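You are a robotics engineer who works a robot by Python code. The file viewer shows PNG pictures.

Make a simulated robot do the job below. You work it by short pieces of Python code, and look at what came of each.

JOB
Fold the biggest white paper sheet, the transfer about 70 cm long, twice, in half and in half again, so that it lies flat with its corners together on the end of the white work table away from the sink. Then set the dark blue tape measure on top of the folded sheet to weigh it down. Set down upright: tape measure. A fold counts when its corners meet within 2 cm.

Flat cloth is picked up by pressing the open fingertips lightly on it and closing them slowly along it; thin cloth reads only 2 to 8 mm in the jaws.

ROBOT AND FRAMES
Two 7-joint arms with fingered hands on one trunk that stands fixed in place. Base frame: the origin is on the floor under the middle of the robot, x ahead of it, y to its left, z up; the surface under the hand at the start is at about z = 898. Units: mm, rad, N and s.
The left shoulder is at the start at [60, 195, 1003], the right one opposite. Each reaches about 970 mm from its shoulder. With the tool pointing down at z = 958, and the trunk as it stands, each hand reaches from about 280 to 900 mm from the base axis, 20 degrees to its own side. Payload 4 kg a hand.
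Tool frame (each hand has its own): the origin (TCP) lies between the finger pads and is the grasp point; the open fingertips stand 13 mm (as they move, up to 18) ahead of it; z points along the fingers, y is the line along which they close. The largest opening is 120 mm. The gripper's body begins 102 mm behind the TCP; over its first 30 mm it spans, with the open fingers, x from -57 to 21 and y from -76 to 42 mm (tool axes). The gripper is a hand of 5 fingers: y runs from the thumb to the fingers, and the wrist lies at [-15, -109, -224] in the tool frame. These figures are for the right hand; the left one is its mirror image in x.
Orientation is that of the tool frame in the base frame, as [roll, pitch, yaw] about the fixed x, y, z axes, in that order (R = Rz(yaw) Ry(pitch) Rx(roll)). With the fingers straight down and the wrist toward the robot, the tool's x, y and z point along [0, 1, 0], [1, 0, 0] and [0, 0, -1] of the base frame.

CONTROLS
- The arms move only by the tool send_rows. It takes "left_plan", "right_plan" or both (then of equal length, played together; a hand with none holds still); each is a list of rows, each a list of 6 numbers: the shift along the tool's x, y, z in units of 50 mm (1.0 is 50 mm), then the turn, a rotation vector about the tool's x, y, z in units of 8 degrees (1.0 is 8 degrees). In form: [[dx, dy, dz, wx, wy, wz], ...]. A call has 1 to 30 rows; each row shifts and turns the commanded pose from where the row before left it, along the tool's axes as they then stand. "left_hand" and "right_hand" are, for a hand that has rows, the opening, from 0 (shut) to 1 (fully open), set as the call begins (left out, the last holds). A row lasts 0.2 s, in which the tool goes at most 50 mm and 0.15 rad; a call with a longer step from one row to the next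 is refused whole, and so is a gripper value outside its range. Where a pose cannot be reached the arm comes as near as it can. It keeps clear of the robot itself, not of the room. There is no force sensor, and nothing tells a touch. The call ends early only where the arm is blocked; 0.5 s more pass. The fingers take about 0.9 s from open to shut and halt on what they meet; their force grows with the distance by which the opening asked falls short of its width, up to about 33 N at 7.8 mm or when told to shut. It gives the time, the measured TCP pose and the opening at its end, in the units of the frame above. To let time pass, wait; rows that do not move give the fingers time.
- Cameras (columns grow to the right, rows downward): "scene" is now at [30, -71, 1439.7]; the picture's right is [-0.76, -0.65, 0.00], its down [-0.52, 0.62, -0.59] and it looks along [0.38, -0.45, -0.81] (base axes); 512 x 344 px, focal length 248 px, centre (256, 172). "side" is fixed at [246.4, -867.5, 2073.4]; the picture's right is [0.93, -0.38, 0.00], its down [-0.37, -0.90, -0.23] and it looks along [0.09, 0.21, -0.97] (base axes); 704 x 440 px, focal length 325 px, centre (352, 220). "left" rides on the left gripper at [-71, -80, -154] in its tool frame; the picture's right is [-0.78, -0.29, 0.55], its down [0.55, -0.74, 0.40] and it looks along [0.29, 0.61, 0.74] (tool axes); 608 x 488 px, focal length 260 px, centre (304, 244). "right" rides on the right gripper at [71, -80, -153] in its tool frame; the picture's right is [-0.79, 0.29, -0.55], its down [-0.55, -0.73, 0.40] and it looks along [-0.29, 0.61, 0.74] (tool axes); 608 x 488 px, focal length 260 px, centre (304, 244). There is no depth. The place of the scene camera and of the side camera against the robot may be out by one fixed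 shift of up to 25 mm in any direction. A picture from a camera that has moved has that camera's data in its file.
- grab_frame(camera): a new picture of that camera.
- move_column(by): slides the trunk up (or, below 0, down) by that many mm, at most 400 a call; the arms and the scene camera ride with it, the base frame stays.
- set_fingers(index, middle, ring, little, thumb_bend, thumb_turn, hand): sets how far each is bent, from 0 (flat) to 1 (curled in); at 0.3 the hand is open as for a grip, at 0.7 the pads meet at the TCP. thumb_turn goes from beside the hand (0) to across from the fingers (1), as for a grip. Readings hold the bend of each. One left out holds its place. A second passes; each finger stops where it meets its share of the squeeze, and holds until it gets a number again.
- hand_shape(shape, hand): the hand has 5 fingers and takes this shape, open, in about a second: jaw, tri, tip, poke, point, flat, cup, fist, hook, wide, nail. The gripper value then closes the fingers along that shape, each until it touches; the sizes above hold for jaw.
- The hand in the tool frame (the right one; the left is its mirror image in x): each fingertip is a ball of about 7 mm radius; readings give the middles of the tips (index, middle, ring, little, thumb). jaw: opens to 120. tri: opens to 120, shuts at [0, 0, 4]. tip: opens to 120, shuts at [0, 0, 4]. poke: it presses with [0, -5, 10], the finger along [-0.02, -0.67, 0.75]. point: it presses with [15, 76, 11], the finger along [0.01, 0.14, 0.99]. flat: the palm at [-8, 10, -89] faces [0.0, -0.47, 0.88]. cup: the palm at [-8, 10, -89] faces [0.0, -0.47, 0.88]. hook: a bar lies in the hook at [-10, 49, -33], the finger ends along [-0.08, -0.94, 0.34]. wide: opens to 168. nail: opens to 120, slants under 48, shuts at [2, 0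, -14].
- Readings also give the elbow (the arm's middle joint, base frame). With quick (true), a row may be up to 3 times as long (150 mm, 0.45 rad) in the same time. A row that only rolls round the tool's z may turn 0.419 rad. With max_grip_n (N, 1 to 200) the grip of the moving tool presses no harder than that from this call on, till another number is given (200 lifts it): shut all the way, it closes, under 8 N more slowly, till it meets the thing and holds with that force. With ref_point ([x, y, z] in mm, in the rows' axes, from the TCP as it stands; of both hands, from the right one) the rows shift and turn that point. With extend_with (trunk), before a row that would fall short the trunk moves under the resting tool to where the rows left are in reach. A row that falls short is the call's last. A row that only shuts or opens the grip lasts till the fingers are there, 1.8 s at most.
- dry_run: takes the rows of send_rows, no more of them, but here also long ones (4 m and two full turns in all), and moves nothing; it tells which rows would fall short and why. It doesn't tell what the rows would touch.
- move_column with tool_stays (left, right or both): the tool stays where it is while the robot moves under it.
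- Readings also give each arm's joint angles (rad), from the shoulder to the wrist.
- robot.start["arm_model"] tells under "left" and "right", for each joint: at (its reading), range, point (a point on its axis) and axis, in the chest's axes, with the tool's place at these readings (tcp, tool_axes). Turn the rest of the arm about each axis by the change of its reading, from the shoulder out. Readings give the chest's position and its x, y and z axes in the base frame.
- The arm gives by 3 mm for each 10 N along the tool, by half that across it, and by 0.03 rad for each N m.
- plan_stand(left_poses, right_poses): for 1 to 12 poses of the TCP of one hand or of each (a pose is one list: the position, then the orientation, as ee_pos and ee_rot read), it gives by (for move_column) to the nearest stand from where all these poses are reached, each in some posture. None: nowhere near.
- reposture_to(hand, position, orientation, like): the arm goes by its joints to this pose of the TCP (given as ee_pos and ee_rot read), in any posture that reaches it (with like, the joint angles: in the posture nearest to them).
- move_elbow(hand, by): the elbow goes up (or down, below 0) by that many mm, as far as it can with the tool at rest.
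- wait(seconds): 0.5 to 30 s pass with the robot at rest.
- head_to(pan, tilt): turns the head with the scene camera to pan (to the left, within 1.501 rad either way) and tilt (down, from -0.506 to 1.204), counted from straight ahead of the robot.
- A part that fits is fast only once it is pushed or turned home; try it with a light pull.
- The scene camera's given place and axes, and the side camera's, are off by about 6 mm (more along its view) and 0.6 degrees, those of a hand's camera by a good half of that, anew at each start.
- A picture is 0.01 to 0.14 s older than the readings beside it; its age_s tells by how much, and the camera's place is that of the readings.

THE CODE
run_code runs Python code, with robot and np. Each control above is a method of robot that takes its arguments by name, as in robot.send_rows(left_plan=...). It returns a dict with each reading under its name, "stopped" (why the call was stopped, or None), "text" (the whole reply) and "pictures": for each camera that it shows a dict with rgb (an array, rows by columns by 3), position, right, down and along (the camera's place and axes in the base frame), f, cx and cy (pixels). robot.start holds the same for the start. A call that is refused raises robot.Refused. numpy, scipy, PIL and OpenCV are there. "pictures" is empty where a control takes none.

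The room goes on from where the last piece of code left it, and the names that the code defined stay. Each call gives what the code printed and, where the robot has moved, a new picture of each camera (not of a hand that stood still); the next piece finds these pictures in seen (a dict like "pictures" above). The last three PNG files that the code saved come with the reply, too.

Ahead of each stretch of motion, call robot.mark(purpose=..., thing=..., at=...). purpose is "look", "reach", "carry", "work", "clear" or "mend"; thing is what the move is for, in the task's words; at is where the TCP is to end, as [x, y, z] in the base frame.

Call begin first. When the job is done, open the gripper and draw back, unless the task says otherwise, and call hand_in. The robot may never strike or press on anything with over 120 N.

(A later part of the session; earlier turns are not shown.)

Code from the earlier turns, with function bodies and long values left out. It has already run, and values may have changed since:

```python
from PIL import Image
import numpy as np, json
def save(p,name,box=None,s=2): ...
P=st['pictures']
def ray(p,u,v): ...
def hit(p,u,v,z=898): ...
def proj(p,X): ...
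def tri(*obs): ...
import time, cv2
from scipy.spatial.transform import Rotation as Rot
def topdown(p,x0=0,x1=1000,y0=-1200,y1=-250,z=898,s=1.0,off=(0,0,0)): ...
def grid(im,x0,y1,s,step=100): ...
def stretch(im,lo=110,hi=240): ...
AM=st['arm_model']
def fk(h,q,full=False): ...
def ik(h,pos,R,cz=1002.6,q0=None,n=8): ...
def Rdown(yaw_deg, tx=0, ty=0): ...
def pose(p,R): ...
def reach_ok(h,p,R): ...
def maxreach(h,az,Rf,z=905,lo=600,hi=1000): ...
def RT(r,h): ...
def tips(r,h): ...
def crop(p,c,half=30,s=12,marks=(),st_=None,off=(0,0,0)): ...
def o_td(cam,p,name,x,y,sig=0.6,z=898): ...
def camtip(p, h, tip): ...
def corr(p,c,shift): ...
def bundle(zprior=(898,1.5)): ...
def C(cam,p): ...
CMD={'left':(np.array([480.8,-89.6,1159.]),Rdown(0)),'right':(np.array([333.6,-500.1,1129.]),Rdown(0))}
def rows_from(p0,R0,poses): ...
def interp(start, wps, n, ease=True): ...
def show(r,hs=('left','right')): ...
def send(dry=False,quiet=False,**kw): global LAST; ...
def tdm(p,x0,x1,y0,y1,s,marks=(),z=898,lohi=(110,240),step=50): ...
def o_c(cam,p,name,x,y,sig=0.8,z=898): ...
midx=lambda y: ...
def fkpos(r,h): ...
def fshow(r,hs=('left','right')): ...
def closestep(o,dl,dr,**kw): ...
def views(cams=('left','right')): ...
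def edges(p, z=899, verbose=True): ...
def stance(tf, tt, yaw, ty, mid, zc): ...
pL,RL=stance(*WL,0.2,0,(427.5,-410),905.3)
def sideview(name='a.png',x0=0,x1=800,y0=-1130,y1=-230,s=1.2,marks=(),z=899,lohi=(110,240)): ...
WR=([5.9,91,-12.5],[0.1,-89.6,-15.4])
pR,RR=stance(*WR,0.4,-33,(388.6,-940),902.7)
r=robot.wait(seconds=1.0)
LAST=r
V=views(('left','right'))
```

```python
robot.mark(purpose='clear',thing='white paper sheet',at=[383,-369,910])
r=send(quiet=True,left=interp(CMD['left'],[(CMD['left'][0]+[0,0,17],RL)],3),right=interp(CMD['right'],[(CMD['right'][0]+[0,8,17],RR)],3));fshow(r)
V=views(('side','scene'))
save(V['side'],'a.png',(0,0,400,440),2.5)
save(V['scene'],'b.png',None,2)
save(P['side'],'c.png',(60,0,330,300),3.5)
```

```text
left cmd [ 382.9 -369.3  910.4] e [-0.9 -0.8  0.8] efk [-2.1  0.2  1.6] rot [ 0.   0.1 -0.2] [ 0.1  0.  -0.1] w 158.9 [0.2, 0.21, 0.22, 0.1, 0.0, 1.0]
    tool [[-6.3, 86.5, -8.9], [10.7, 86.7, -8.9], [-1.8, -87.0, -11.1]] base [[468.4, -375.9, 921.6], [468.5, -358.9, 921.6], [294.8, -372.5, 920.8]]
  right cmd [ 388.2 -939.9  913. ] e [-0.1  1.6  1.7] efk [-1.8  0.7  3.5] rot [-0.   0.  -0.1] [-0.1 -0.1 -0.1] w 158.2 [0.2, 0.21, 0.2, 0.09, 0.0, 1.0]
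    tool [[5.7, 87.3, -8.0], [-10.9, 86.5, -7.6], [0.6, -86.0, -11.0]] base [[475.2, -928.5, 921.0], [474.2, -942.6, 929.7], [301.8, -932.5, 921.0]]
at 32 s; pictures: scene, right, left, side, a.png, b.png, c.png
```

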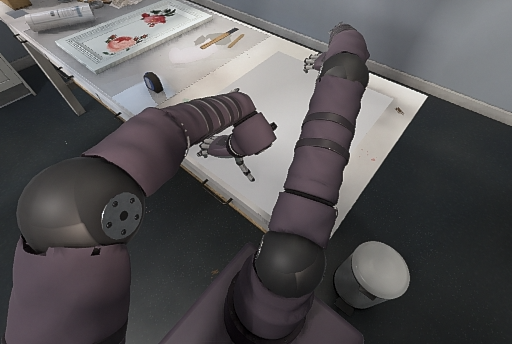

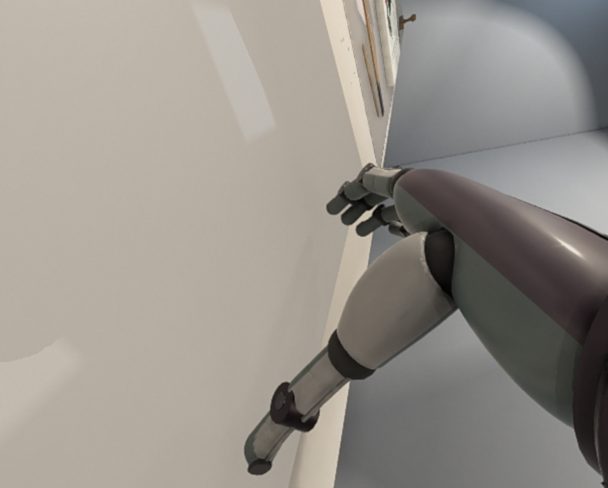

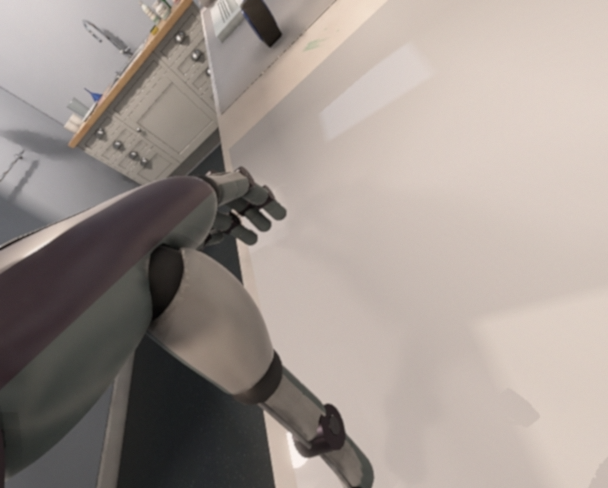

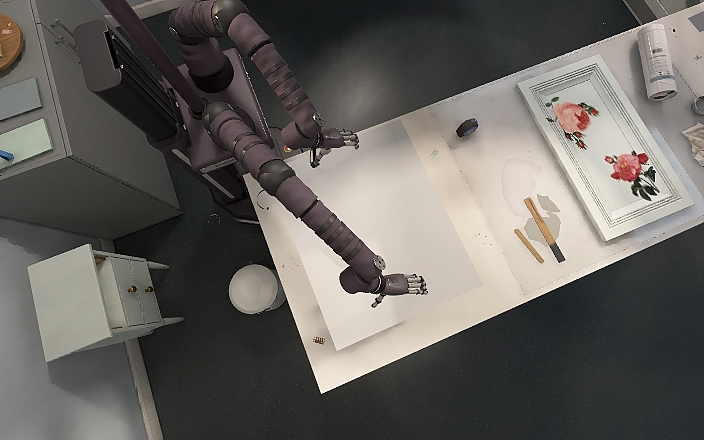

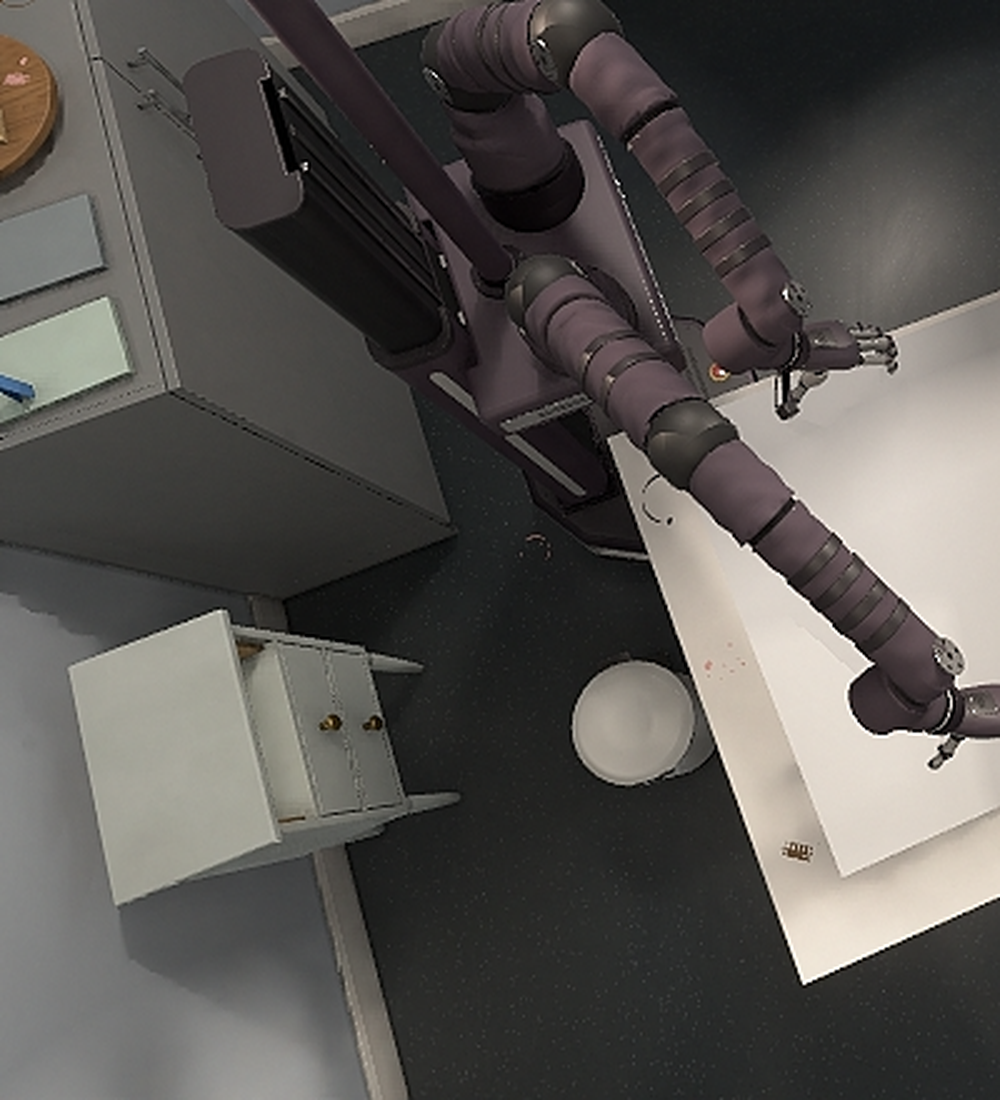

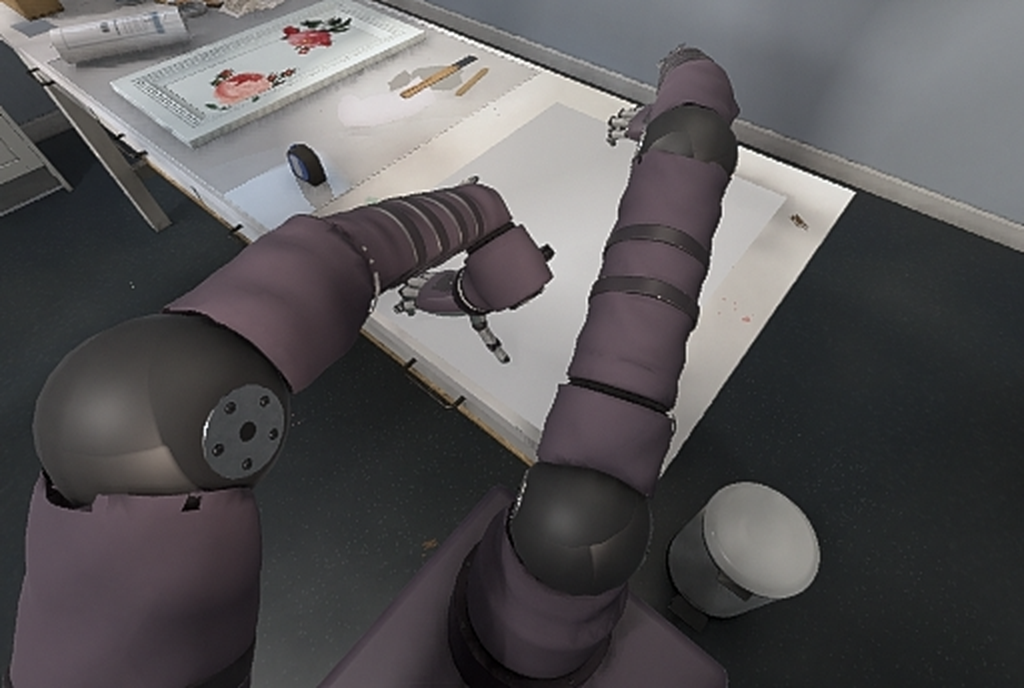

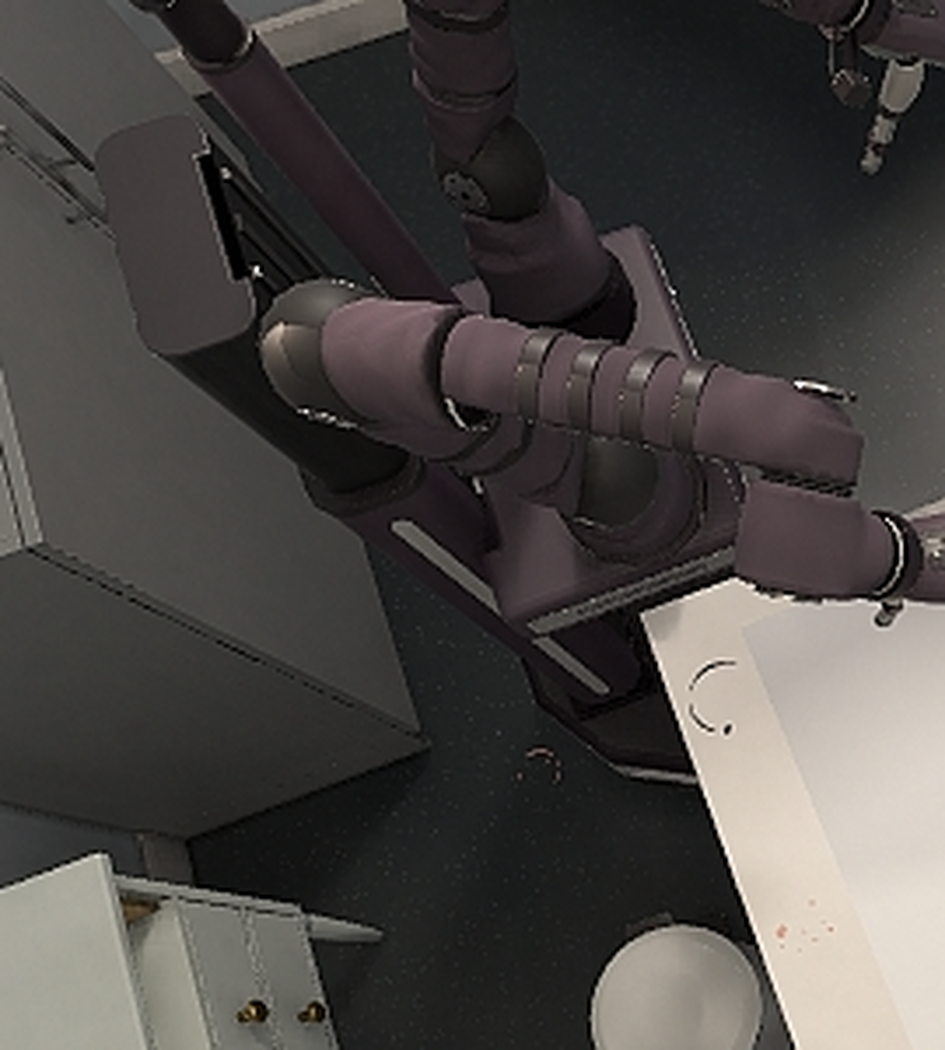

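```python
S=C('side',V['side']);Sc=C('scene',V['scene'])
fc=hit(S,182,214,0);print('cabinet floor corner',fc,[ (z,hit(S,67,155,z)[:2]) for z in (700,800,900)])
print('nightstand legs',hit(S,422/2.5,667/2.5,0),hit(S,460/2.5,797/2.5,0),[hit(S,225/2.5,610/2.5,z) for z in (500,600)])
print('chest corner',tri((S,490/2.5,428/2.5),(Sc,727/2,675/2)), 'front',[hit(Sc,505/2,487/2,z) for z in (850,880,910)])
print('bin',tri((S,633/2.5,722/2.5),(Sc,762/2,540/2)))
def Redge(u_az,pitch,yaw,palm_down=True):
    # fingers point into the edge along azimuth u_az, turned by yaw in the sheet's plane, then pitched down about the edge line
    a=np.radians(u_az);u=np.array([np.cos(a),np.sin(a),0]);e=np.cross([0,0,1.],u)
    b=np.radians(u_az+yaw);z=np.array([np.cos(b),np.sin(b),0]);y=np.array([0,0,1. if palm_down else -1.])
    return Rot.from_rotvec(e*np.radians(pitch)).as_matrix()@np.stack([np.cross(y,z),y,z],1)
print('end of table, right hand')
for yaw in (0,-20,-35):
    print(yaw,[(pt,reach_ok('right',(0,-605,899),Redge(0,pt,yaw))) for pt in (0,15,30,45)],[(pt,reach_ok('right',(530,-605,930),Redge(0,pt,yaw))) for pt in (90,110,130,150)])
print('near edge, right hand')
for x in (265,405):
  for yaw in (0,20,35):
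    print(x,yaw,[(pt,reach_ok('right',(x,-275,899),Redge(-90,pt,yaw))) for pt in (0,15,30,45)],[(pt,reach_ok('right',(x,-930,930),Redge(-90,pt,yaw))) for pt in (60,75,90,105,120)])
print('near edge, left hand',[(pt,reach_ok('left',(405,-275,899),Redge(-90,pt,20))) for pt in (0,15,30,45)])
```

```text
cabinet floor corner [-578.2   26.3    0. ] [(700, array([-700.7,  183.7])), (800, array([-631.6,  106.5])), (900, array([-562.5,   29.4]))]
nightstand legs [-749.  -273.2    0. ] [-747.7 -613.2    0. ] [array([-830.5, -165.6,  500. ]), array([-761.9, -210.5,  600. ])]
chest corner (array([-127.6, -225.3,  905.8]), [array([-1. ,  0.3]), array([-1.7, -1.1])]) front [array([ 187.3, -243.1,  850. ]), array([ 180. , -235.3,  880. ]), array([ 172.6, -227.6,  910. ])]
bin (array([-212., -650.,  354.]), [array([-0.4,  0.2]), array([-0.6, -0.3])])
end of table, right hand
0 [(0, -100.0), (15, 0.0), (30, 0.0), (45, 0.0)] [(90, 0.0), (110, 0.0), (130, None), (150, None)]
-20 [(0, 0.0), (15, 0.0), (30, 0.0), (45, 0.0)] [(90, 0.0), (110, 0.0), (130, 0.0), (150, None)]
-35 [(0, 0.0), (15, 0.0), (30, 0.0), (45, 0.0)] [(90, 0.0), (110, 0.0), (130, 0.0), (150, 0.0)]
near edge, right hand
265 0 [(0, 0.0), (15, 0.0), (30, None), (45, -500.0)] [(60, 0.0), (75, 0.0), (90, 0.0), (105, None), (120, None)]
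265 20 [(0, None), (15, None), (30, -500.0), (45, -500.0)] [(60, 0.0), (75, 0.0), (90, 0.0), (105, None), (120, None)]
265 35 [(0, None), (15, None), (30, -500.0), (45, -500.0)] [(60, 0.0), (75, 0.0), (90, 0.0), (105, 0.0), (120, None)]
405 0 [(0, 0.0), (15, 0.0), (30, -300.0), (45, -200.0)] [(60, 0.0), (75, 0.0), (90, None), (105, None), (120, None)]
405 20 [(0, 0.0), (15, 0.0), (30, -500.0), (45, -500.0)] [(60, 0.0), (75, 0.0), (90, 0.0), (105, None), (120, None)]
405 35 [(0, 0.0), (15, 0.0), (30, 0.0), (45, -500.0)] [(60, 0.0), (75, 0.0), (90, 0.0), (105, None), (120, None)]
near edge, left hand [(0, 0.0), (15, 0.0), (30, 0.0), (45, 0.0)]
at 32 s; pictures: scene, side
```

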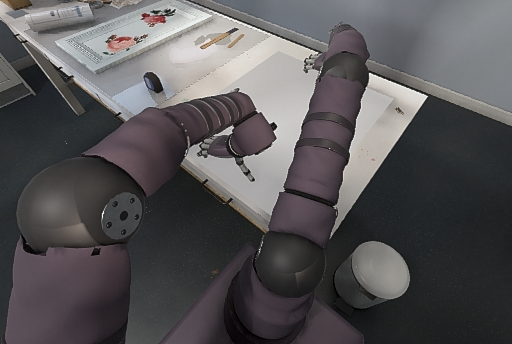

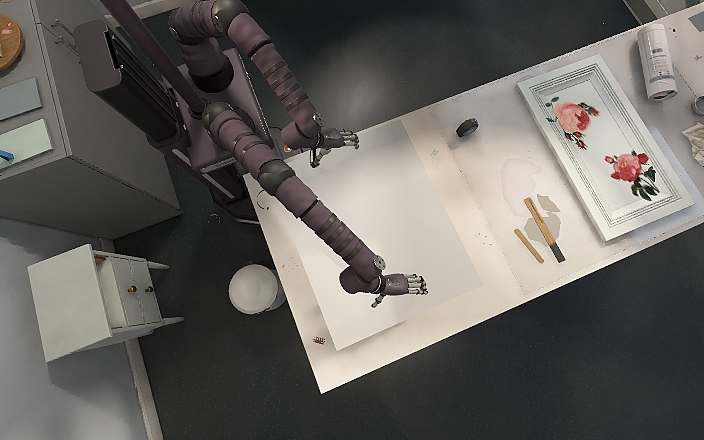

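```python
WL=([3,91,-12.7],[-0.2,-90.4,-15.6])
pL,RL=stance(*WL,-25,0,(505,-420),902.6);print(pL)
RE=Redge(0,10,-25)
pl=interp(CMD['left'],[(pL+[-15,8,22],RL),(pL,RL)],9)
pr=interp(CMD['right'],[((250,-830,1010),Redge(0,60,-35)),((20,-700,1020),Redge(0,35,-28))],12)
send(dry=True,left=pl);
pr2=interp(pr[-1],[((-95,-640,965),Redge(0,18,-25)),((-95,-630,902),RE)],9)
send(dry=True,right=pr+pr2);
pl2=interp(pl[-1],[(pL+[-150,0,0],RL)],12)
send(dry=True,left=pl+[pl[-1]]*3+pl2[:9],right=pr+pr2);
```

```text
[ 504.3 -421.2  888.4]
every row is in reach
left fingertips at the last pose, as now bent (base frame): [[580.0, -463.0, 899.0], [587.0, -448.0, 899.0], [590.0, -432.0, 901.0], [601.0, -417.0, 922.0], [425.0, -386.0, 898.0]]
right hand would fall short: row 14, 15, 16, 17, 18, 19, 20, 21 (row 14: joint 1, 6 at its end (1 is at the shoulder); short by 7.0 mm and 0.017 rad; another posture of the arm reaches the last pose; with extend_with the robot looks for a place from which the rows are in reach)
right fingertips at the last pose, as now bent (base frame): [[-85.0, -620.0, 989.0], [-92.0, -635.0, 991.0], [-103.0, -647.0, 992.0], [-127.0, -656.0, 998.0], [-120.0, -623.0, 820.0]]
right hand would fall short: row 14, 15, 16, 17, 18, 19, 20, 21 (row 14: joint 1, 6 at its end (1 is at the shoulder); short by 7.0 mm and 0.017 rad; another posture of the arm reaches the last pose; with extend_with the robot looks for a place from which the rows are in reach)
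left fingertips at the last pose, as now bent (base frame): [[461.0, -463.0, 899.0], [468.0, -448.0, 899.0], [471.0, -432.0, 901.0], [482.0, -417.0, 922.0], [306.0, -386.0, 898.0]]
right fingertips at the last pose, as now bent (base frame): [[-85.0, -620.0, 989.0], [-92.0, -635.0, 991.0], [-103.0, -647.0, 992.0], [-127.0, -656.0, 998.0], [-120.0, -623.0, 820.0]]
at 32 s; pictures: scene, side
```

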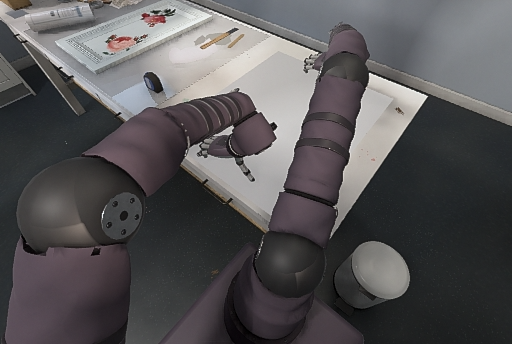

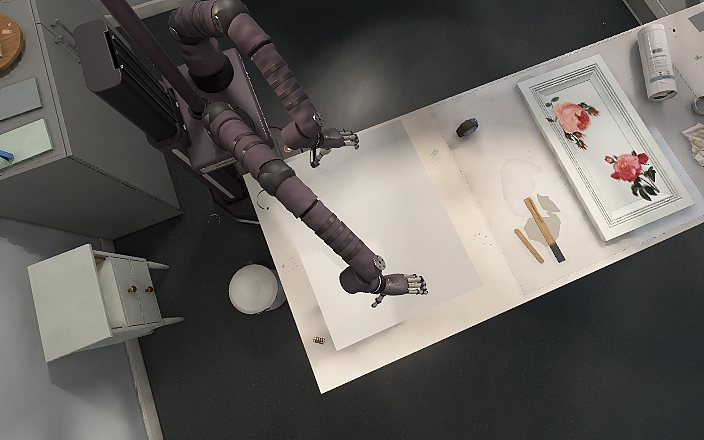

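```python
AX={h:np.array([np.array(a)/np.linalg.norm(a) for a in AM[h]['axis']]) for h in AM};PT={h:np.array(AM[h]['point']) for h in AM}
def rod(a,t):
    K=np.array([[0,-a[2],a[1]],[a[2],0,-a[0]],[-a[1],a[0],0]]);return np.eye(3)+np.sin(t)*K+(1-np.cos(t))*K@K
def fkJ(h,q):
    m=AM[h];R=np.eye(3);t=np.zeros(3);pts=[];ax=[]
    for i in range(7):
        pts.append(R@PT[h][i]+t);ax.append(R@AX[h][i]);Ri=rod(AX[h][i],q[i]-m['at'][i]);t=R@(PT[h][i]-Ri@PT[h][i])+t;R=R@Ri
    T=R@np.array(m['tcp'])+t;Rt=R@np.array(m['tool_axes']).T;pts=np.array(pts);ax=np.array(ax)
    return T,Rt,pts,np.vstack([np.cross(ax,T-pts).T,200*ax.T])
def ik2(h,pos,R,cz,q,it=40,center=0.0):
    rg=np.array(AM[h]['range']);tgt=np.array(pos)-[0.7,-1.4,cz];q=np.array(q,float);lo,hi=rg[:,0]+.04,rg[:,1]-.04
    for k in range(it):
        T,Rt,pts,J=fkJ(h,q);e=np.r_[tgt-T,200*Rot.from_matrix(R@Rt.T).as_rotvec()]
        if np.linalg.norm(e)<0.3 and (center==0 or k>it//2): break
        Jp=J.T@np.linalg.inv(J@J.T+25*np.eye(6));dq=Jp@e
        if center and k<=it//2:
            g=0.02/(q-rg[:,0])**2-0.02/(rg[:,1]-q)**2;n=(np.eye(7)-Jp@J)@g*center;dq+=n/max(1,np.abs(n).max()/0.03)
        q=np.clip(q+dq/max(1,np.abs(dq).max()/0.4),lo,hi)
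    return np.linalg.norm(e),q,pts+[0.7,-1.4,cz]
def sols(h,pos,R,cz,n=60):
    rg=np.array(AM[h]['range']);rs=np.random.RandomState(1);out=[]
    for k in range(n):
        e,q,pts=ik2(h,pos,R,cz,rs.uniform(rg[:,0],rg[:,1]))
        if e<1:
            e,q,pts=ik2(h,pos,R,cz,q,80,1.0)
            if e<1 and all(np.abs(q-o[1]).max()>0.5 for o in out): out.append((np.minimum(q-rg[:,0],rg[:,1]-q).min(),q,pts))
    return sorted(out,key=lambda o:-o[0])
print(LAST['right_joint angles'])
for cz in (1000,1100):
  for pt,yaw in ((10,-25),(25,-35),(35,-25)):
    print('cz',cz,'pitch',pt,'yaw',yaw)
    for m,q,pts in sols('right',(0,-671,899),Redge(0,pt,yaw),cz,30)[:5]: print('   %.2f'%m,np.round(q,2).tolist(),'elbow',pts[3])
```

```text
[1.141, 0.771, -0.009, 0.81, 0.613, 0.583, -1.824]
cz 1000 pitch 10 yaw -25
   0.34 [-0.21, -1.13, -2.11, 1.92, -2.07, -1.56, 0.31] elbow [-252.9 -334.7 1091.2]
   0.31 [-0.24, -1.16, -1.96, 1.56, 1.08, 1.56, -2.47] elbow [-251.4 -343.1 1082.7]
cz 1000 pitch 25 yaw -35
   0.47 [-0.06, -1.0, -2.04, 2.09, -2.01, -1.34, 0.09] elbow [-243.5 -303.  1148.3]
   0.35 [-0.05, -1.12, -1.8, 1.75, 0.99, 1.26, -2.64] elbow [-258.2 -294.5 1120.9]
cz 1000 pitch 35 yaw -25
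   0.55 [-0.07, -0.92, -2.02, 1.98, -2.19, -1.31, 0.3] elbow [-227.1 -313.5 1171.3]
   0.45 [-0.06, -1.02, -1.73, 1.67, 0.81, 1.26, -2.42] elbow [-240.7 -309.1 1149.4]
cz 1100 pitch 10 yaw -25
   0.20 [-0.39, -1.27, -2.31, 1.74, -2.12, -1.64, 0.21] elbow [-247.5 -370.1 1121.8]
   0.19 [-0.44, -1.27, -2.18, 1.38, 1.08, 1.68, -2.58] elbow [-238.2 -385.7 1119. ]
cz 1100 pitch 25 yaw -35
   0.30 [-0.24, -1.16, -2.23, 1.96, -2.08, -1.37, -0.02] elbow [-256.5 -336.3 1174.6]
   0.23 [-0.23, -1.24, -2.0, 1.62, 0.95, 1.33, -2.77] elbow [-261.8 -332.7 1156.4]
cz 1100 pitch 35 yaw -25
   0.37 [-0.23, -1.09, -2.19, 1.88, -2.25, -1.29, 0.18] elbow [-246.7 -342.1 1200. ]
   0.32 [-0.24, -1.14, -1.93, 1.58, 0.77, 1.27, -2.57] elbow [-249.1 -344.7 1188.4]
   0.08 [2.14, 0.73, -0.07, 1.92, -1.74, -1.93, -0.09] elbow [ -83.6 -483.1 1248.9]
at 32 s; pictures: none, as the robot has not moved
```

```python
def foldpath(x0,x1,y,p0,p1,yaw,H,zend,n=24):
    out=[]
    for t in np.linspace(0,1,n+1):
        x=x0+(x1-x0)*(0.5*t+0.5*(1-np.cos(np.pi*t))/2);z=899+H*np.sin(np.pi*t)+(zend-899)*t
        out.append((np.array([x,y,z]),Redge(0,p0+(p1-p0)*t,yaw)))
    return out
def track(h,path,cz,q,verbose=False):
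    rg=np.array(AM[h]['range']);worst=9;emax=0;jump=0
    for i,(p,R) in enumerate(path):
        e,q2,pts=ik2(h,p,R,cz,q,16,1.0);
        if i: jump=max(jump,np.abs(q2-q).max())
        q=q2;m=np.minimum(q-rg[:,0],rg[:,1]-q).min();worst=min(worst,m);emax=max(emax,e)
        if verbose and i%3==0: print('  ',p,'e%.1f'%e,np.round(q,2).tolist(),'elbow',pts[3],'wrist',pts[5])
    return round(emax,1),round(worst,2),round(jump,2)
for cz in (1000,1050,1100):
  for p0,yaw in ((20,-25),(25,-35)):
    path=foldpath(5,515,-671,p0,130,yaw,180,935)
    for m,q,pts in sols('right',*path[0],cz,20)[:2]:
        print(cz,p0,yaw,np.round(q,2).tolist(),track('right',path,cz,q))
path=foldpath(5,515,-671,20,130,-30,180,935)
for m,q,pts in sols('right',*path[0],1050,20)[:2]: print(track('right',path,1050,q,True))
```

```text
1000 20 -25 [-0.15, -1.05, -2.08, 1.95, -2.12, -1.45, 0.3] (np.float64(125.7), np.float64(0.04), np.float64(1.01))
1000 20 -25 [-0.17, -1.1, -1.87, 1.61, 0.97, 1.43, -2.47] (np.float64(0.0), np.float64(0.36), np.float64(0.17))
1000 25 -35 [-0.06, -1.0, -2.04, 2.1, -2.01, -1.34, 0.08] (np.float64(317.3), np.float64(0.04), np.float64(0.31))
1000 25 -35 [-0.05, -1.12, -1.79, 1.76, 1.0, 1.25, -2.65] (np.float64(0.0), np.float64(0.35), np.float64(0.23))
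1050 20 -25 [-0.24, -1.12, -2.17, 1.89, -2.15, -1.46, 0.24] (np.float64(91.4), np.float64(0.04), np.float64(1.04))
1050 20 -25 [-0.26, -1.16, -1.98, 1.55, 0.96, 1.46, -2.54] (np.float64(0.0), np.float64(0.31), np.float64(0.2))
1050 25 -35 [-0.15, -1.08, -2.14, 2.05, -2.04, -1.34, 0.02] (np.float64(333.6), np.float64(0.04), np.float64(0.47))
1050 25 -35 [-0.14, -1.18, -1.89, 1.71, 0.97, 1.28, -2.72] (np.float64(0.1), np.float64(0.29), np.float64(0.3))
1100 20 -25 [-0.33, -1.2, -2.26, 1.8, -2.18, -1.49, 0.19] (np.float64(53.5), np.float64(0.04), np.float64(0.68))
1100 20 -25 [-0.36, -1.22, -2.09, 1.47, 0.96, 1.51, -2.6] (np.float64(0.0), np.float64(0.25), np.float64(0.25))
1100 25 -35 [-0.24, -1.16, -2.23, 1.97, -2.08, -1.36, -0.03] (np.float64(121.6), np.float64(0.04), np.float64(1.34))
1100 25 -35 [-0.23, -1.24, -1.99, 1.63, 0.95, 1.32, -2.78] (np.float64(0.1), np.float64(0.22), np.float64(0.47))
   [   5. -671.  899.] e0.0 [-0.21, -1.12, -2.17, 1.96, -2.09, -1.43, 0.13] elbow [-252.6 -333.8 1143.6] wrist [-221.1 -572.1  865.8]
   [  46.6 -671.   972.4] e0.0 [-0.01, -0.85, -1.92, 2.17, -2.0, -1.23, 0.14] elbow [-212.5 -307.6 1247.3] wrist [-181.  -572.1  993.9]
   [ 106.1 -671.  1035.3] e0.0 [0.28, -0.56, -1.51, 2.29, -1.85, -1.09, 0.19] elbow [-128.1 -283.3 1337.6] wrist [-109.9 -572.1 1110.3]
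   [ 179.3 -671.  1078.8] e0.0 [0.62, -0.47, -0.94, 2.31, -1.82, -0.82, 0.36] elbow [ -72.2 -251.9 1374.4] wrist [ -12.6 -572.1 1202.9]
   [ 260. -671. 1097.] e0.0 [0.75, -0.4, -0.55, 2.22, -1.98, -0.55, 0.65] elbow [ -33.7 -254.1 1387.2] wrist [ 103.1 -572.1 1263.2]
   [ 340.7 -671.  1087.8] e0.0 [1.1, -0.23, -0.05, 2.04, -2.35, -0.45, 1.11] elbow [  37.3 -278.2 1394.2] wrist [ 227.7 -572.  1286.5]
   [ 413.9 -671.  1053.3] e105.2 [1.53, 0.02, 0.61, 1.65, -2.82, -0.58, 1.94] elbow [  82.6 -350.4 1368.2] wrist [ 346.9 -592.6 1306.7]
   [ 473.4 -671.   999.4] e0.2 [-0.25, 0.62, -1.48, 1.58, -2.51, -0.71, 1.56] elbow [ 270.2 -277.8 1323.5] wrist [ 464.9 -572.  1227.9]
   [ 515. -671.  935.] e0.0 [-0.09, 1.12, -1.68, 1.34, -2.18, -1.03, 1.53] elbow [ 377.3 -256.4 1195.8] wrist [ 561.  -572.  1158.8]
(np.float64(131.9), np.float64(0.04), np.float64(0.98))
   [   5. -671.  899.] e0.0 [-0.22, -1.17, -1.97, 1.62, 1.0, 1.42, -2.63] elbow [-254.3 -337.6 1131.2] wrist [-221.1 -572.2  865.7]
   [  46.6 -671.   972.4] e0.0 [-0.01, -1.01, -1.64, 1.83, 0.92, 1.11, -2.54] elbow [-239.6 -296.  1210.8] wrist [-181.  -572.2  993.7]
   [ 106.1 -671.  1035.3] e0.0 [0.17, -0.83, -1.29, 1.96, 0.89, 0.85, -2.39] elbow [-195.4 -273.  1283.6] wrist [-109.9 -572.2 1110.1]
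   [ 179.3 -671.  1078.8] e0.0 [0.35, -0.62, -0.91, 1.98, 0.82, 0.66, -2.15] elbow [-125.1 -264.9 1344.5] wrist [ -12.7 -572.2 1202.8]
   [ 260. -671. 1097.] e0.0 [0.59, -0.41, -0.46, 1.94, 0.62, 0.52, -1.79] elbow [ -39.9 -267.  1382.8] wrist [ 103.  -572.2 1263.2]
   [ 340.7 -671.  1087.8] e0.0 [0.87, -0.22, 0.05, 1.88, 0.12, 0.44, -1.21] elbow [  35.5 -285.7 1392.2] wrist [ 227.7 -572.2 1286.5]
   [ 413.9 -671.  1053.3] e0.0 [0.91, 0.0, 0.29, 1.81, -0.57, 0.53, -0.57] elbow [  90.8 -337.  1373.8] wrist [ 351.4 -572.2 1273.2]
   [ 473.4 -671.   999.4] e0.0 [0.69, 0.29, 0.19, 1.61, -0.83, 0.77, -0.38] elbow [ 168.4 -383.  1330.7] wrist [ 465.  -572.1 1227.8]
   [ 515. -671.  935.] e0.0 [0.53, 0.6, 0.06, 1.32, -0.85, 0.99, -0.42] elbow [ 258.8 -394.4 1265.7] wrist [ 561.1 -572.1 1158.9]
(np.float64(0.0), np.float64(0.3), np.float64(0.24))
at 32 s; pictures: none, as the robot has not moved
```

```python
RE=Redge(0,18,-25)
def chk(left=None,right=None):
    kw={}
    if left is not None: kw['left_plan']=rows_from(*CMD['left'],left)
    if right is not None: kw['right_plan']=rows_from(*CMD['right'],right)
    t=robot.dry_run(**kw)['text'].split('\n');return ' | '.join(l for l in t if 'fingertips' not in l)[:330]
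for via1,via2 in [((330,-700,1080),(120,-660,1080)),((330,-600,1090),(120,-600,1090)),((300,-540,1100),(100,-560,1100))]:
    pr=interp(CMD['right'],[(via1,Redge(0,80,-25)),(via2,Redge(0,55,-25)),((-70,-650,990),Redge(0,30,-25)),((-85,-655,905),RE)],26,ease=False)
    print(chk(right=pr))
```

```text
every row is in reach
every row is in reach
every row is in reach
at 32 s; pictures: scene, side
```

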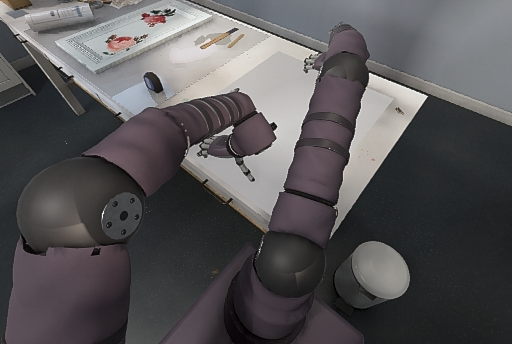

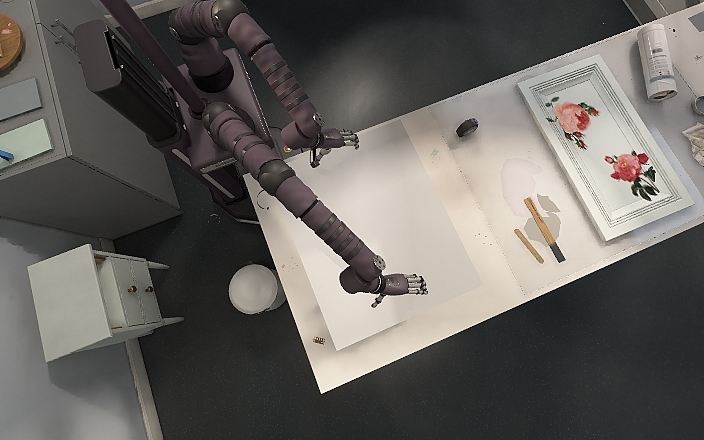

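```python
prall=interp(CMD['right'],[((330,-680,1070),Redge(0,80,-25)),((120,-650,1075),Redge(0,55,-25)),((-70,-650,985),Redge(0,30,-25)),((-90,-650,905),RE)],26,ease=False)
pl=interp(CMD['left'],[(pL+[-15,8,20],RL),(pL,RL)],10)
print(chk(left=pl+interp(pl[-1],[(pL+[-150,0,0],RL)],16),right=prall))
robot.mark(purpose='reach',thing='white paper sheet',at=[-90,-650,905])
r=send(quiet=True,left=pl,right=prall[:10],left_hand=1.0,right_hand=0.45);fshow(r);print(r['right_joint angles'])
```

```text
every row is in reach
  left cmd [ 504.3 -421.2  888.4] e [-0.   0.7  2.9] efk [-1.4 -0.1  2.5] rot [-0.2 -0.   0.2] [-0.2 -0.   0.2] w 167.4 [0.17, 0.19, 0.17, 0.04, 0.0, 1.0]
    tool [[-6.0, 90.8, -13.1], [10.5, 90.5, -13.1], [0.1, -91.4, -15.5]] base [[583.7, -464.5, 906.2], [590.4, -449.4, 906.2], [421.4, -381.4, 905.0]]
  right cmd [ 328.6 -679.1 1070.2] e [ 0.8 -0.   1.6] efk [-1.5  0.   2.7] rot [-0.1 -0.1  0.2] [-0.2 -0.2  0.2] w 74.4 [0.46, 0.45, 0.45, 0.45, 0.45, 1.0]
    tool [[5.6, 43.9, 5.5], [-11.9, 43.8, 5.1], [-0.2, -44.0, 3.8]] base [[373.9, -676.5, 1072.7], [372.3, -692.1, 1080.3], [286.8, -680.8, 1060.4]]
[1.082, -0.119, -0.01, 1.852, 0.913, 0.531, -1.965]
at 34 s; pictures: scene, right, left, side
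```

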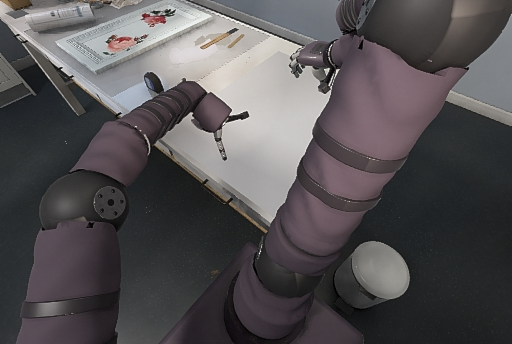

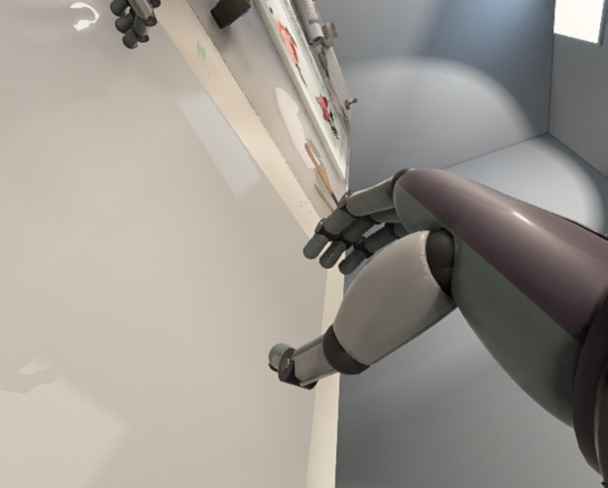

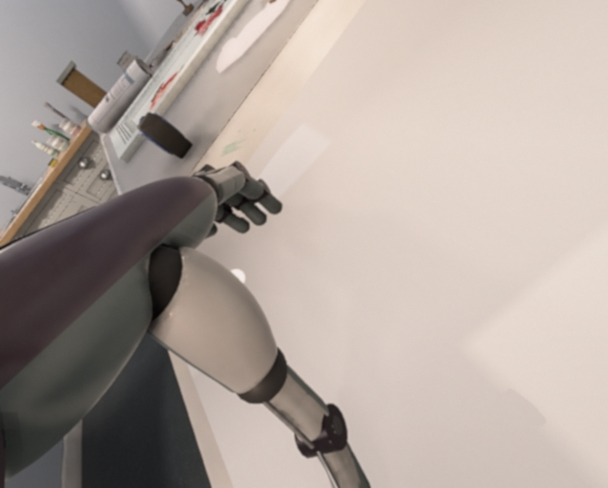

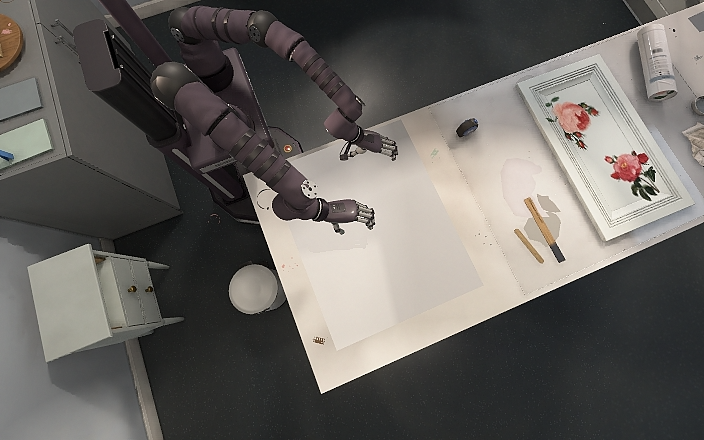

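```python
pl2=interp(CMD['left'],[(pL+[-150,0,-0.5],RL)],16)
print(chk(left=pl2,right=prall[10:]))
robot.mark(purpose='work',thing='white paper sheet',at=[-90,-650,905])
r=send(quiet=True,left=pl2,right=prall[10:]);fshow(r);print(r['right_joint angles'],r['right_elbow'])
sideview(x0=-200,x1=700);
```

```text
every row is in reach
  left cmd [ 354.3 -421.2  887.9] e [-0.6 -0.7  2.4] efk [-1.   1.6  4.4] rot [-0.2  0.1  0.1] [-0.2  0.1  0.1] w 167.9 [0.17, 0.19, 0.17, 0.04, 0.0, 0.99]
    tool [[-6.0, 90.8, -13.1], [10.5, 90.5, -13.1], [0.1, -91.4, -15.5]] base [[433.1, -465.8, 905.2], [439.8, -450.7, 905.2], [270.7, -382.9, 904.0]]
  right cmd [ -90. -650.  905.] e [ 0.1 -0.3  0.1] efk [-1.2  1.3  1.6] rot [ 0.1  0.2 -0.3] [ 0.  -0.  -0.3] w 75.3 [0.45, 0.45, 0.45, 0.45, 0.45, 1.0]
    tool [[6.9, 45.1, 4.9], [-10.3, 44.9, 4.7], [-0.2, -45.4, 4.5]] base [[-68.8, -645.9, 945.6], [-75.9, -661.5, 947.8], [-100.3, -652.5, 860.7]]
[-0.23, -1.344, -1.981, 1.302, 0.801, 1.644, -2.403] [-269.8, -324.3, 1125.1]
at 40 s; pictures: scene, right, left, side, a.png
```

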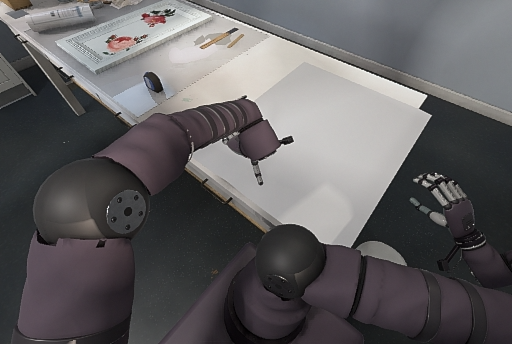

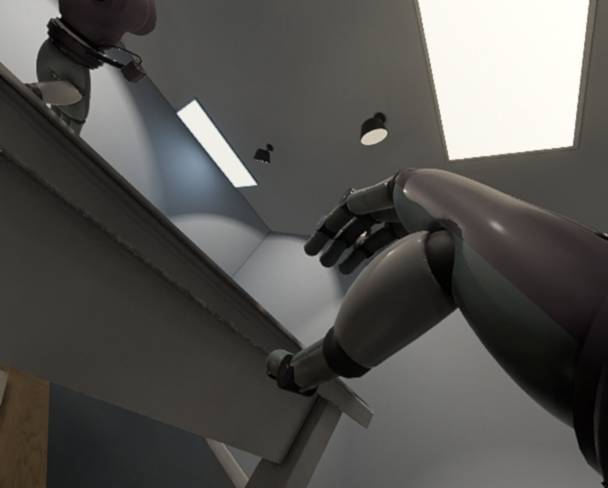

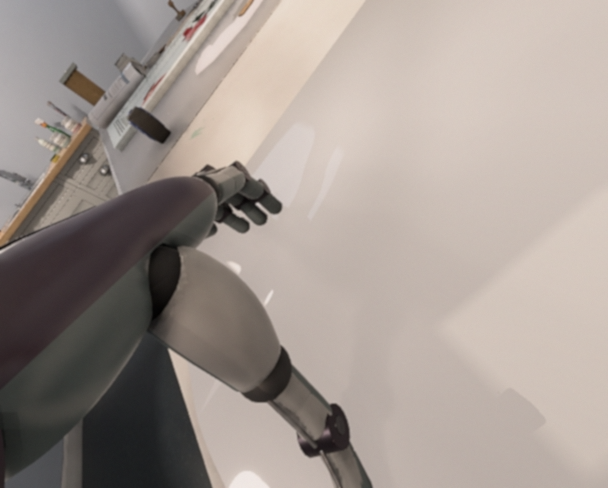

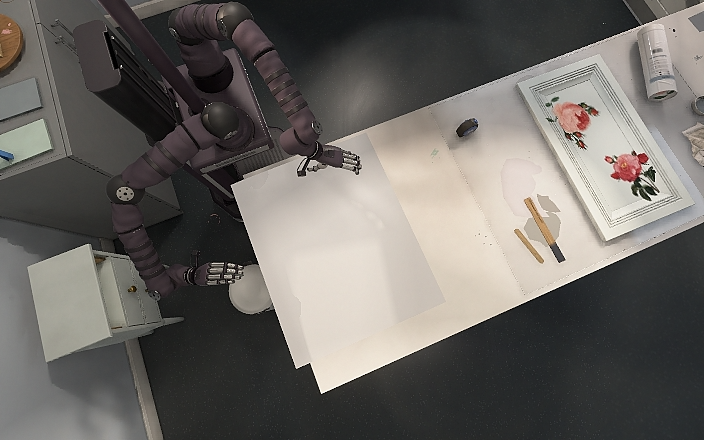

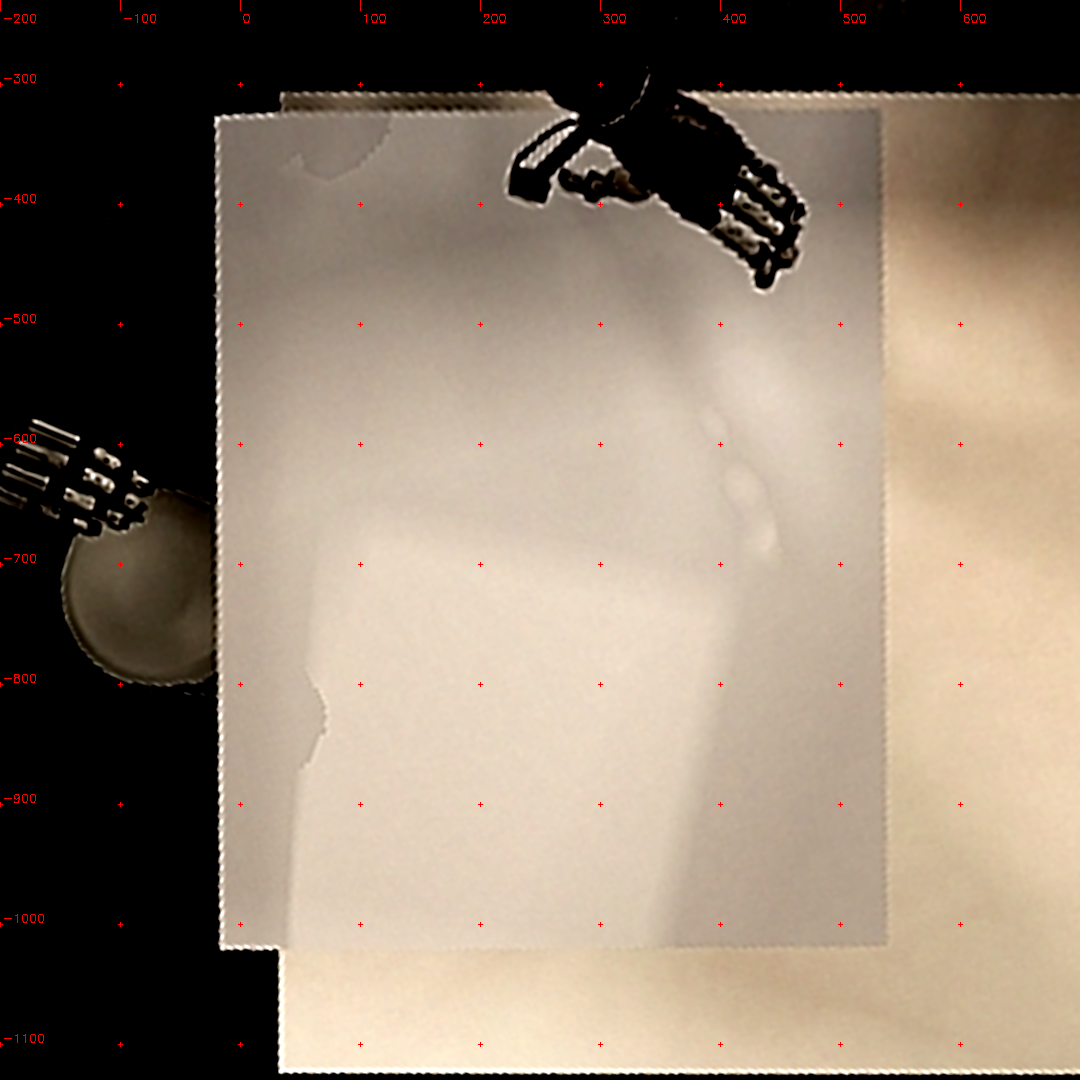

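```python
V=views(('side','scene','right'))
S=C('side',V['side']);Sc=C('scene',V['scene']);Rc=C('right',V['right'])
im=np.clip((V['right']['rgb']/255.)**0.6*300,0,255).astype(np.uint8)
im=cv2.resize(im,None,fx=2.2,fy=2.2,interpolation=cv2.INTER_CUBIC)
for x,z,col in [(-18,899,(255,0,0)),(-18,889,(0,255,0)),(33,898,(0,0,255))]:
    for y in np.arange(-1020,-320,35):
        u,v=proj(Rc,[x,y,z])*2.2;cv2.circle(im,(int(u),int(v)),1,col,-1)
Image.fromarray(im).save('a.png')
D0=[-16,-1019,899];A0=[-20,-325,899]
Image.fromarray(np.hstack([crop(Sc,proj(Sc,D0),25,12,[D0,[-16,-1019,889],[33,-1122,898]]),crop(S,proj(S,D0),25,12,[D0,[-16,-1019,889]])])).save('b.png')
```

```text
at 40 s; pictures: a.png, b.png
```

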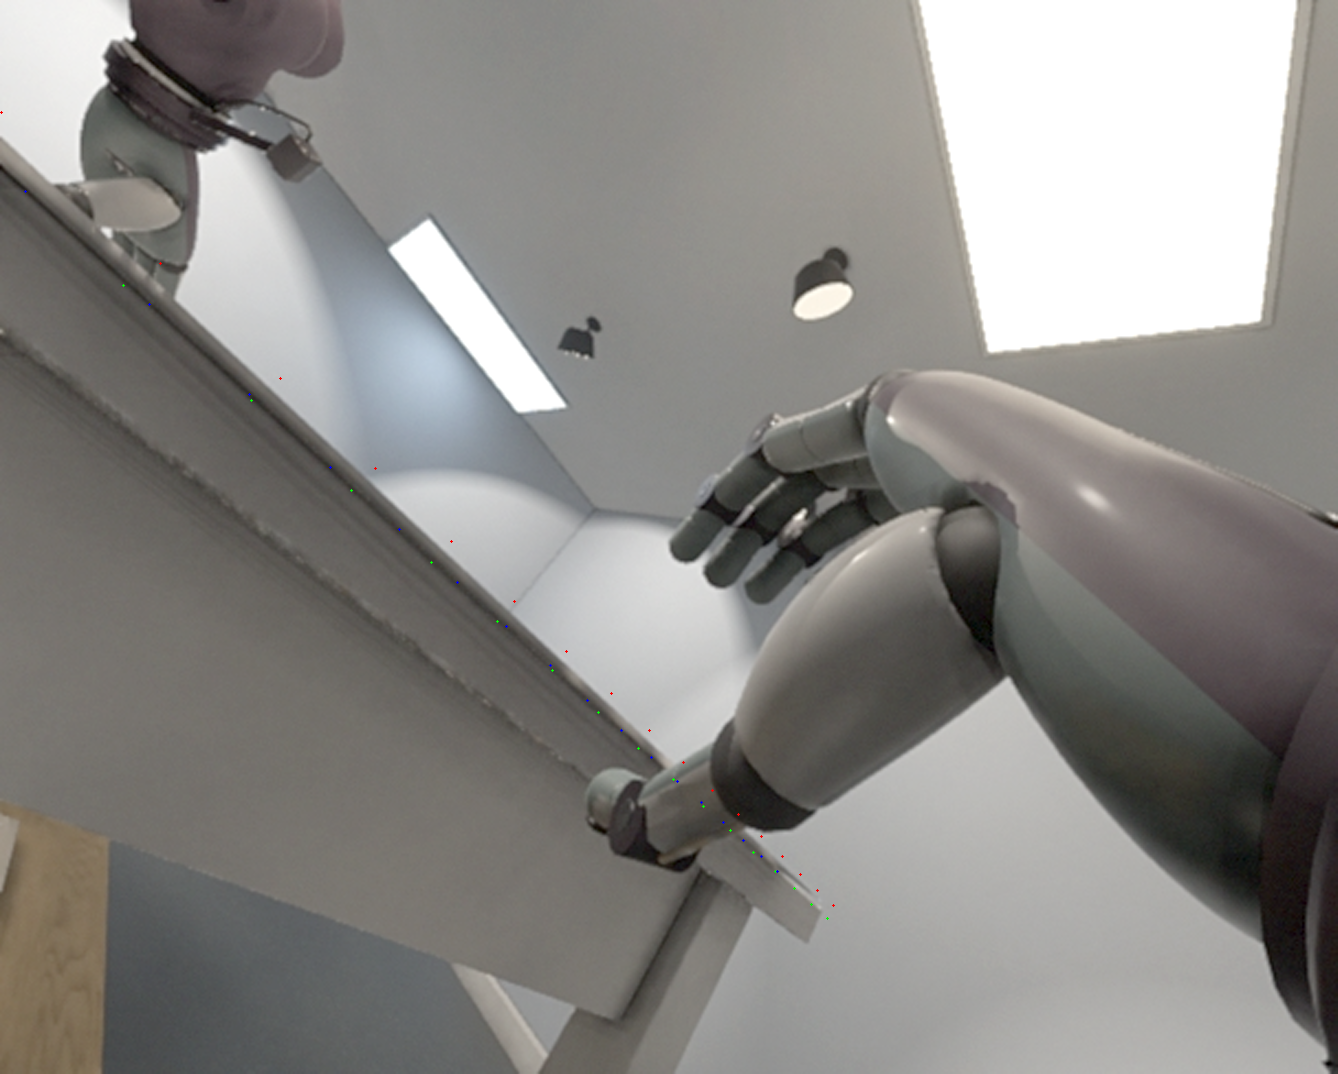

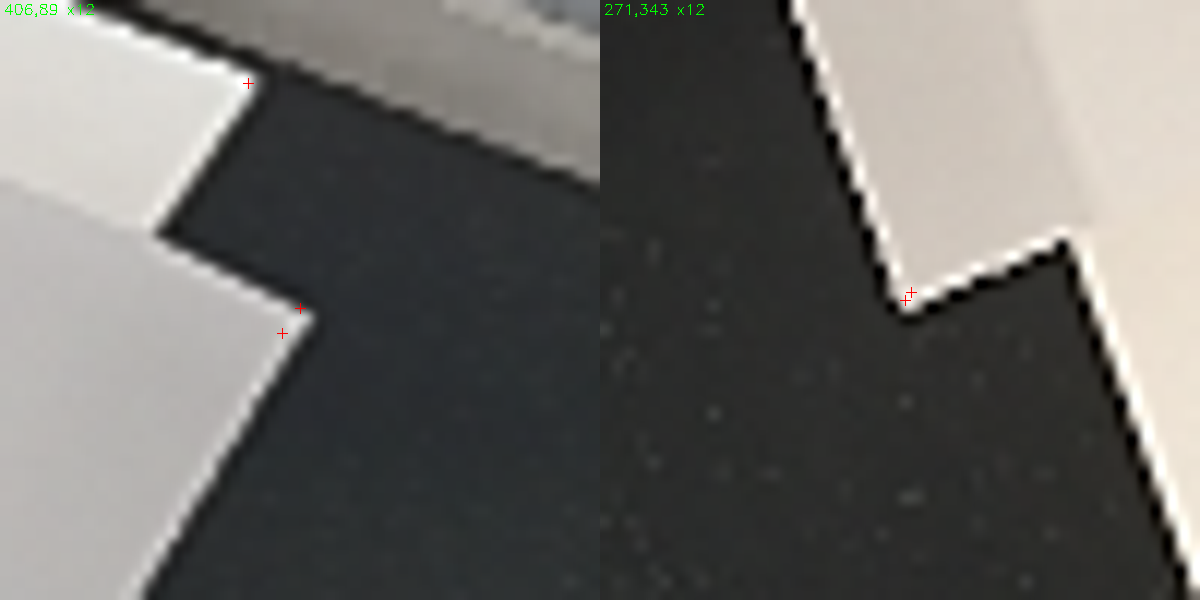

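```python
from scipy.optimize import minimize
def elastica(px,pz,Lg,L=530.,th0=None,N=36,xend=538.,clamp=None):
    # chain from the lying end (x=xend) to the pinch; angles measured from -x, positive up. unit weight per mm.
    ds=L/N;D=Lg**3
    if th0 is None: th0=np.linspace(0,1,N)**4*0.5
    wgt=(N-np.arange(N)-0.5)
    def E(t):
        d=np.diff(t);e=.5*D*(d@d)/ds+ds*ds*(wgt@np.sin(t));g=ds*ds*wgt*np.cos(t);g[1:]+=D*d/ds;g[:-1]-=D*d/ds
        if clamp is not None:
            ex=np.clip(clamp[0]-t[-1],0,None)-np.clip(t[-1]-clamp[1],0,None);e+=D/ds*ex**2;g[-1]-=2*D/ds*ex
        return e/1e4,g/1e4
    Tm=np.tril(np.ones((N,N)))
    cons=[dict(type='eq',fun=lambda t:np.array([xend-ds*np.cos(t).sum()-px,ds*np.sin(t).sum()-pz])/100,jac=lambda t:np.vstack([ds*np.sin(t),ds*np.cos(t)])/100),
          dict(type='ineq',fun=lambda t:(ds*np.cumsum(np.sin(t)))[:-1]/100,jac=lambda t:(Tm*ds*np.cos(t))[:-1]/100)]
    s=minimize(E,th0,jac=True,constraints=cons,method='SLSQP',options=dict(maxiter=300,ftol=1e-10));t=s.x
    X=xend-np.r_[0,ds*np.cumsum(np.cos(t))];Z=np.r_[0,ds*np.cumsum(np.sin(t))]
    return t,X,Z,s.fun*1e4
im=np.full((900,1200,3),255,np.uint8)
pathxz=[(18,30),(35,75),(62,120),(100,165),(150,200),(210,222),(270,225),(330,205),(385,170),(435,130),(475,90),(500,55),(510,30)]
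for j,Lg in enumerate((55,80)):
    t=None;out=[]
    for px,pz in pathxz:
        t,X,Z,e=elastica(px,pz,Lg,th0=t);e2=elastica(px+1,pz,Lg,th0=t)[3]
        out.append((px,pz,round(np.degrees(t[-1])),round(e2-e),int((Z<0.5).sum()*14.7)))
        cv2.polylines(im,[np.stack([40+X*1.8,430+450*j-Z*1.8],1).astype(np.int32)],False,(0,0,0),1)
    print(Lg,out)
Image.fromarray(im).save('a.png')
```

```text
55 [(18, 30, 48, 221, 485), (35, 75, 52, -52, 396), (62, 120, 63, -68, 338), (100, 165, 73, -50, 308), (150, 200, 85, -13, 279), (210, 222, 96, 20, 279), (270, 225, 106, 42, 279), (330, 205, 117, 53, 279), (385, 170, 126, 49, 279), (435, 130, 129, 33, 264), (475, 90, 118, 4, 249), (500, 55, 124, -8, 249), (510, 30, 144, -3, 264)]
80 [(18, 30, 48, 776, 485), (35, 75, 52, 49, 396), (62, 120, 64, -16, 338), (100, 165, 75, -16, 294), (150, 200, 89, 15, 279), (210, 222, 103, 45, 264), (270, 225, 117, 66, 249), (330, 205, 134, 75, 264), (385, 170, 150, 71, 249), (435, 130, 164, 59, 249), (475, 90, 175, 43, 235), (500, 55, 183, 28, 220), (510, 30, 189, 20, 220)]
at 40 s; pictures: a.png
```

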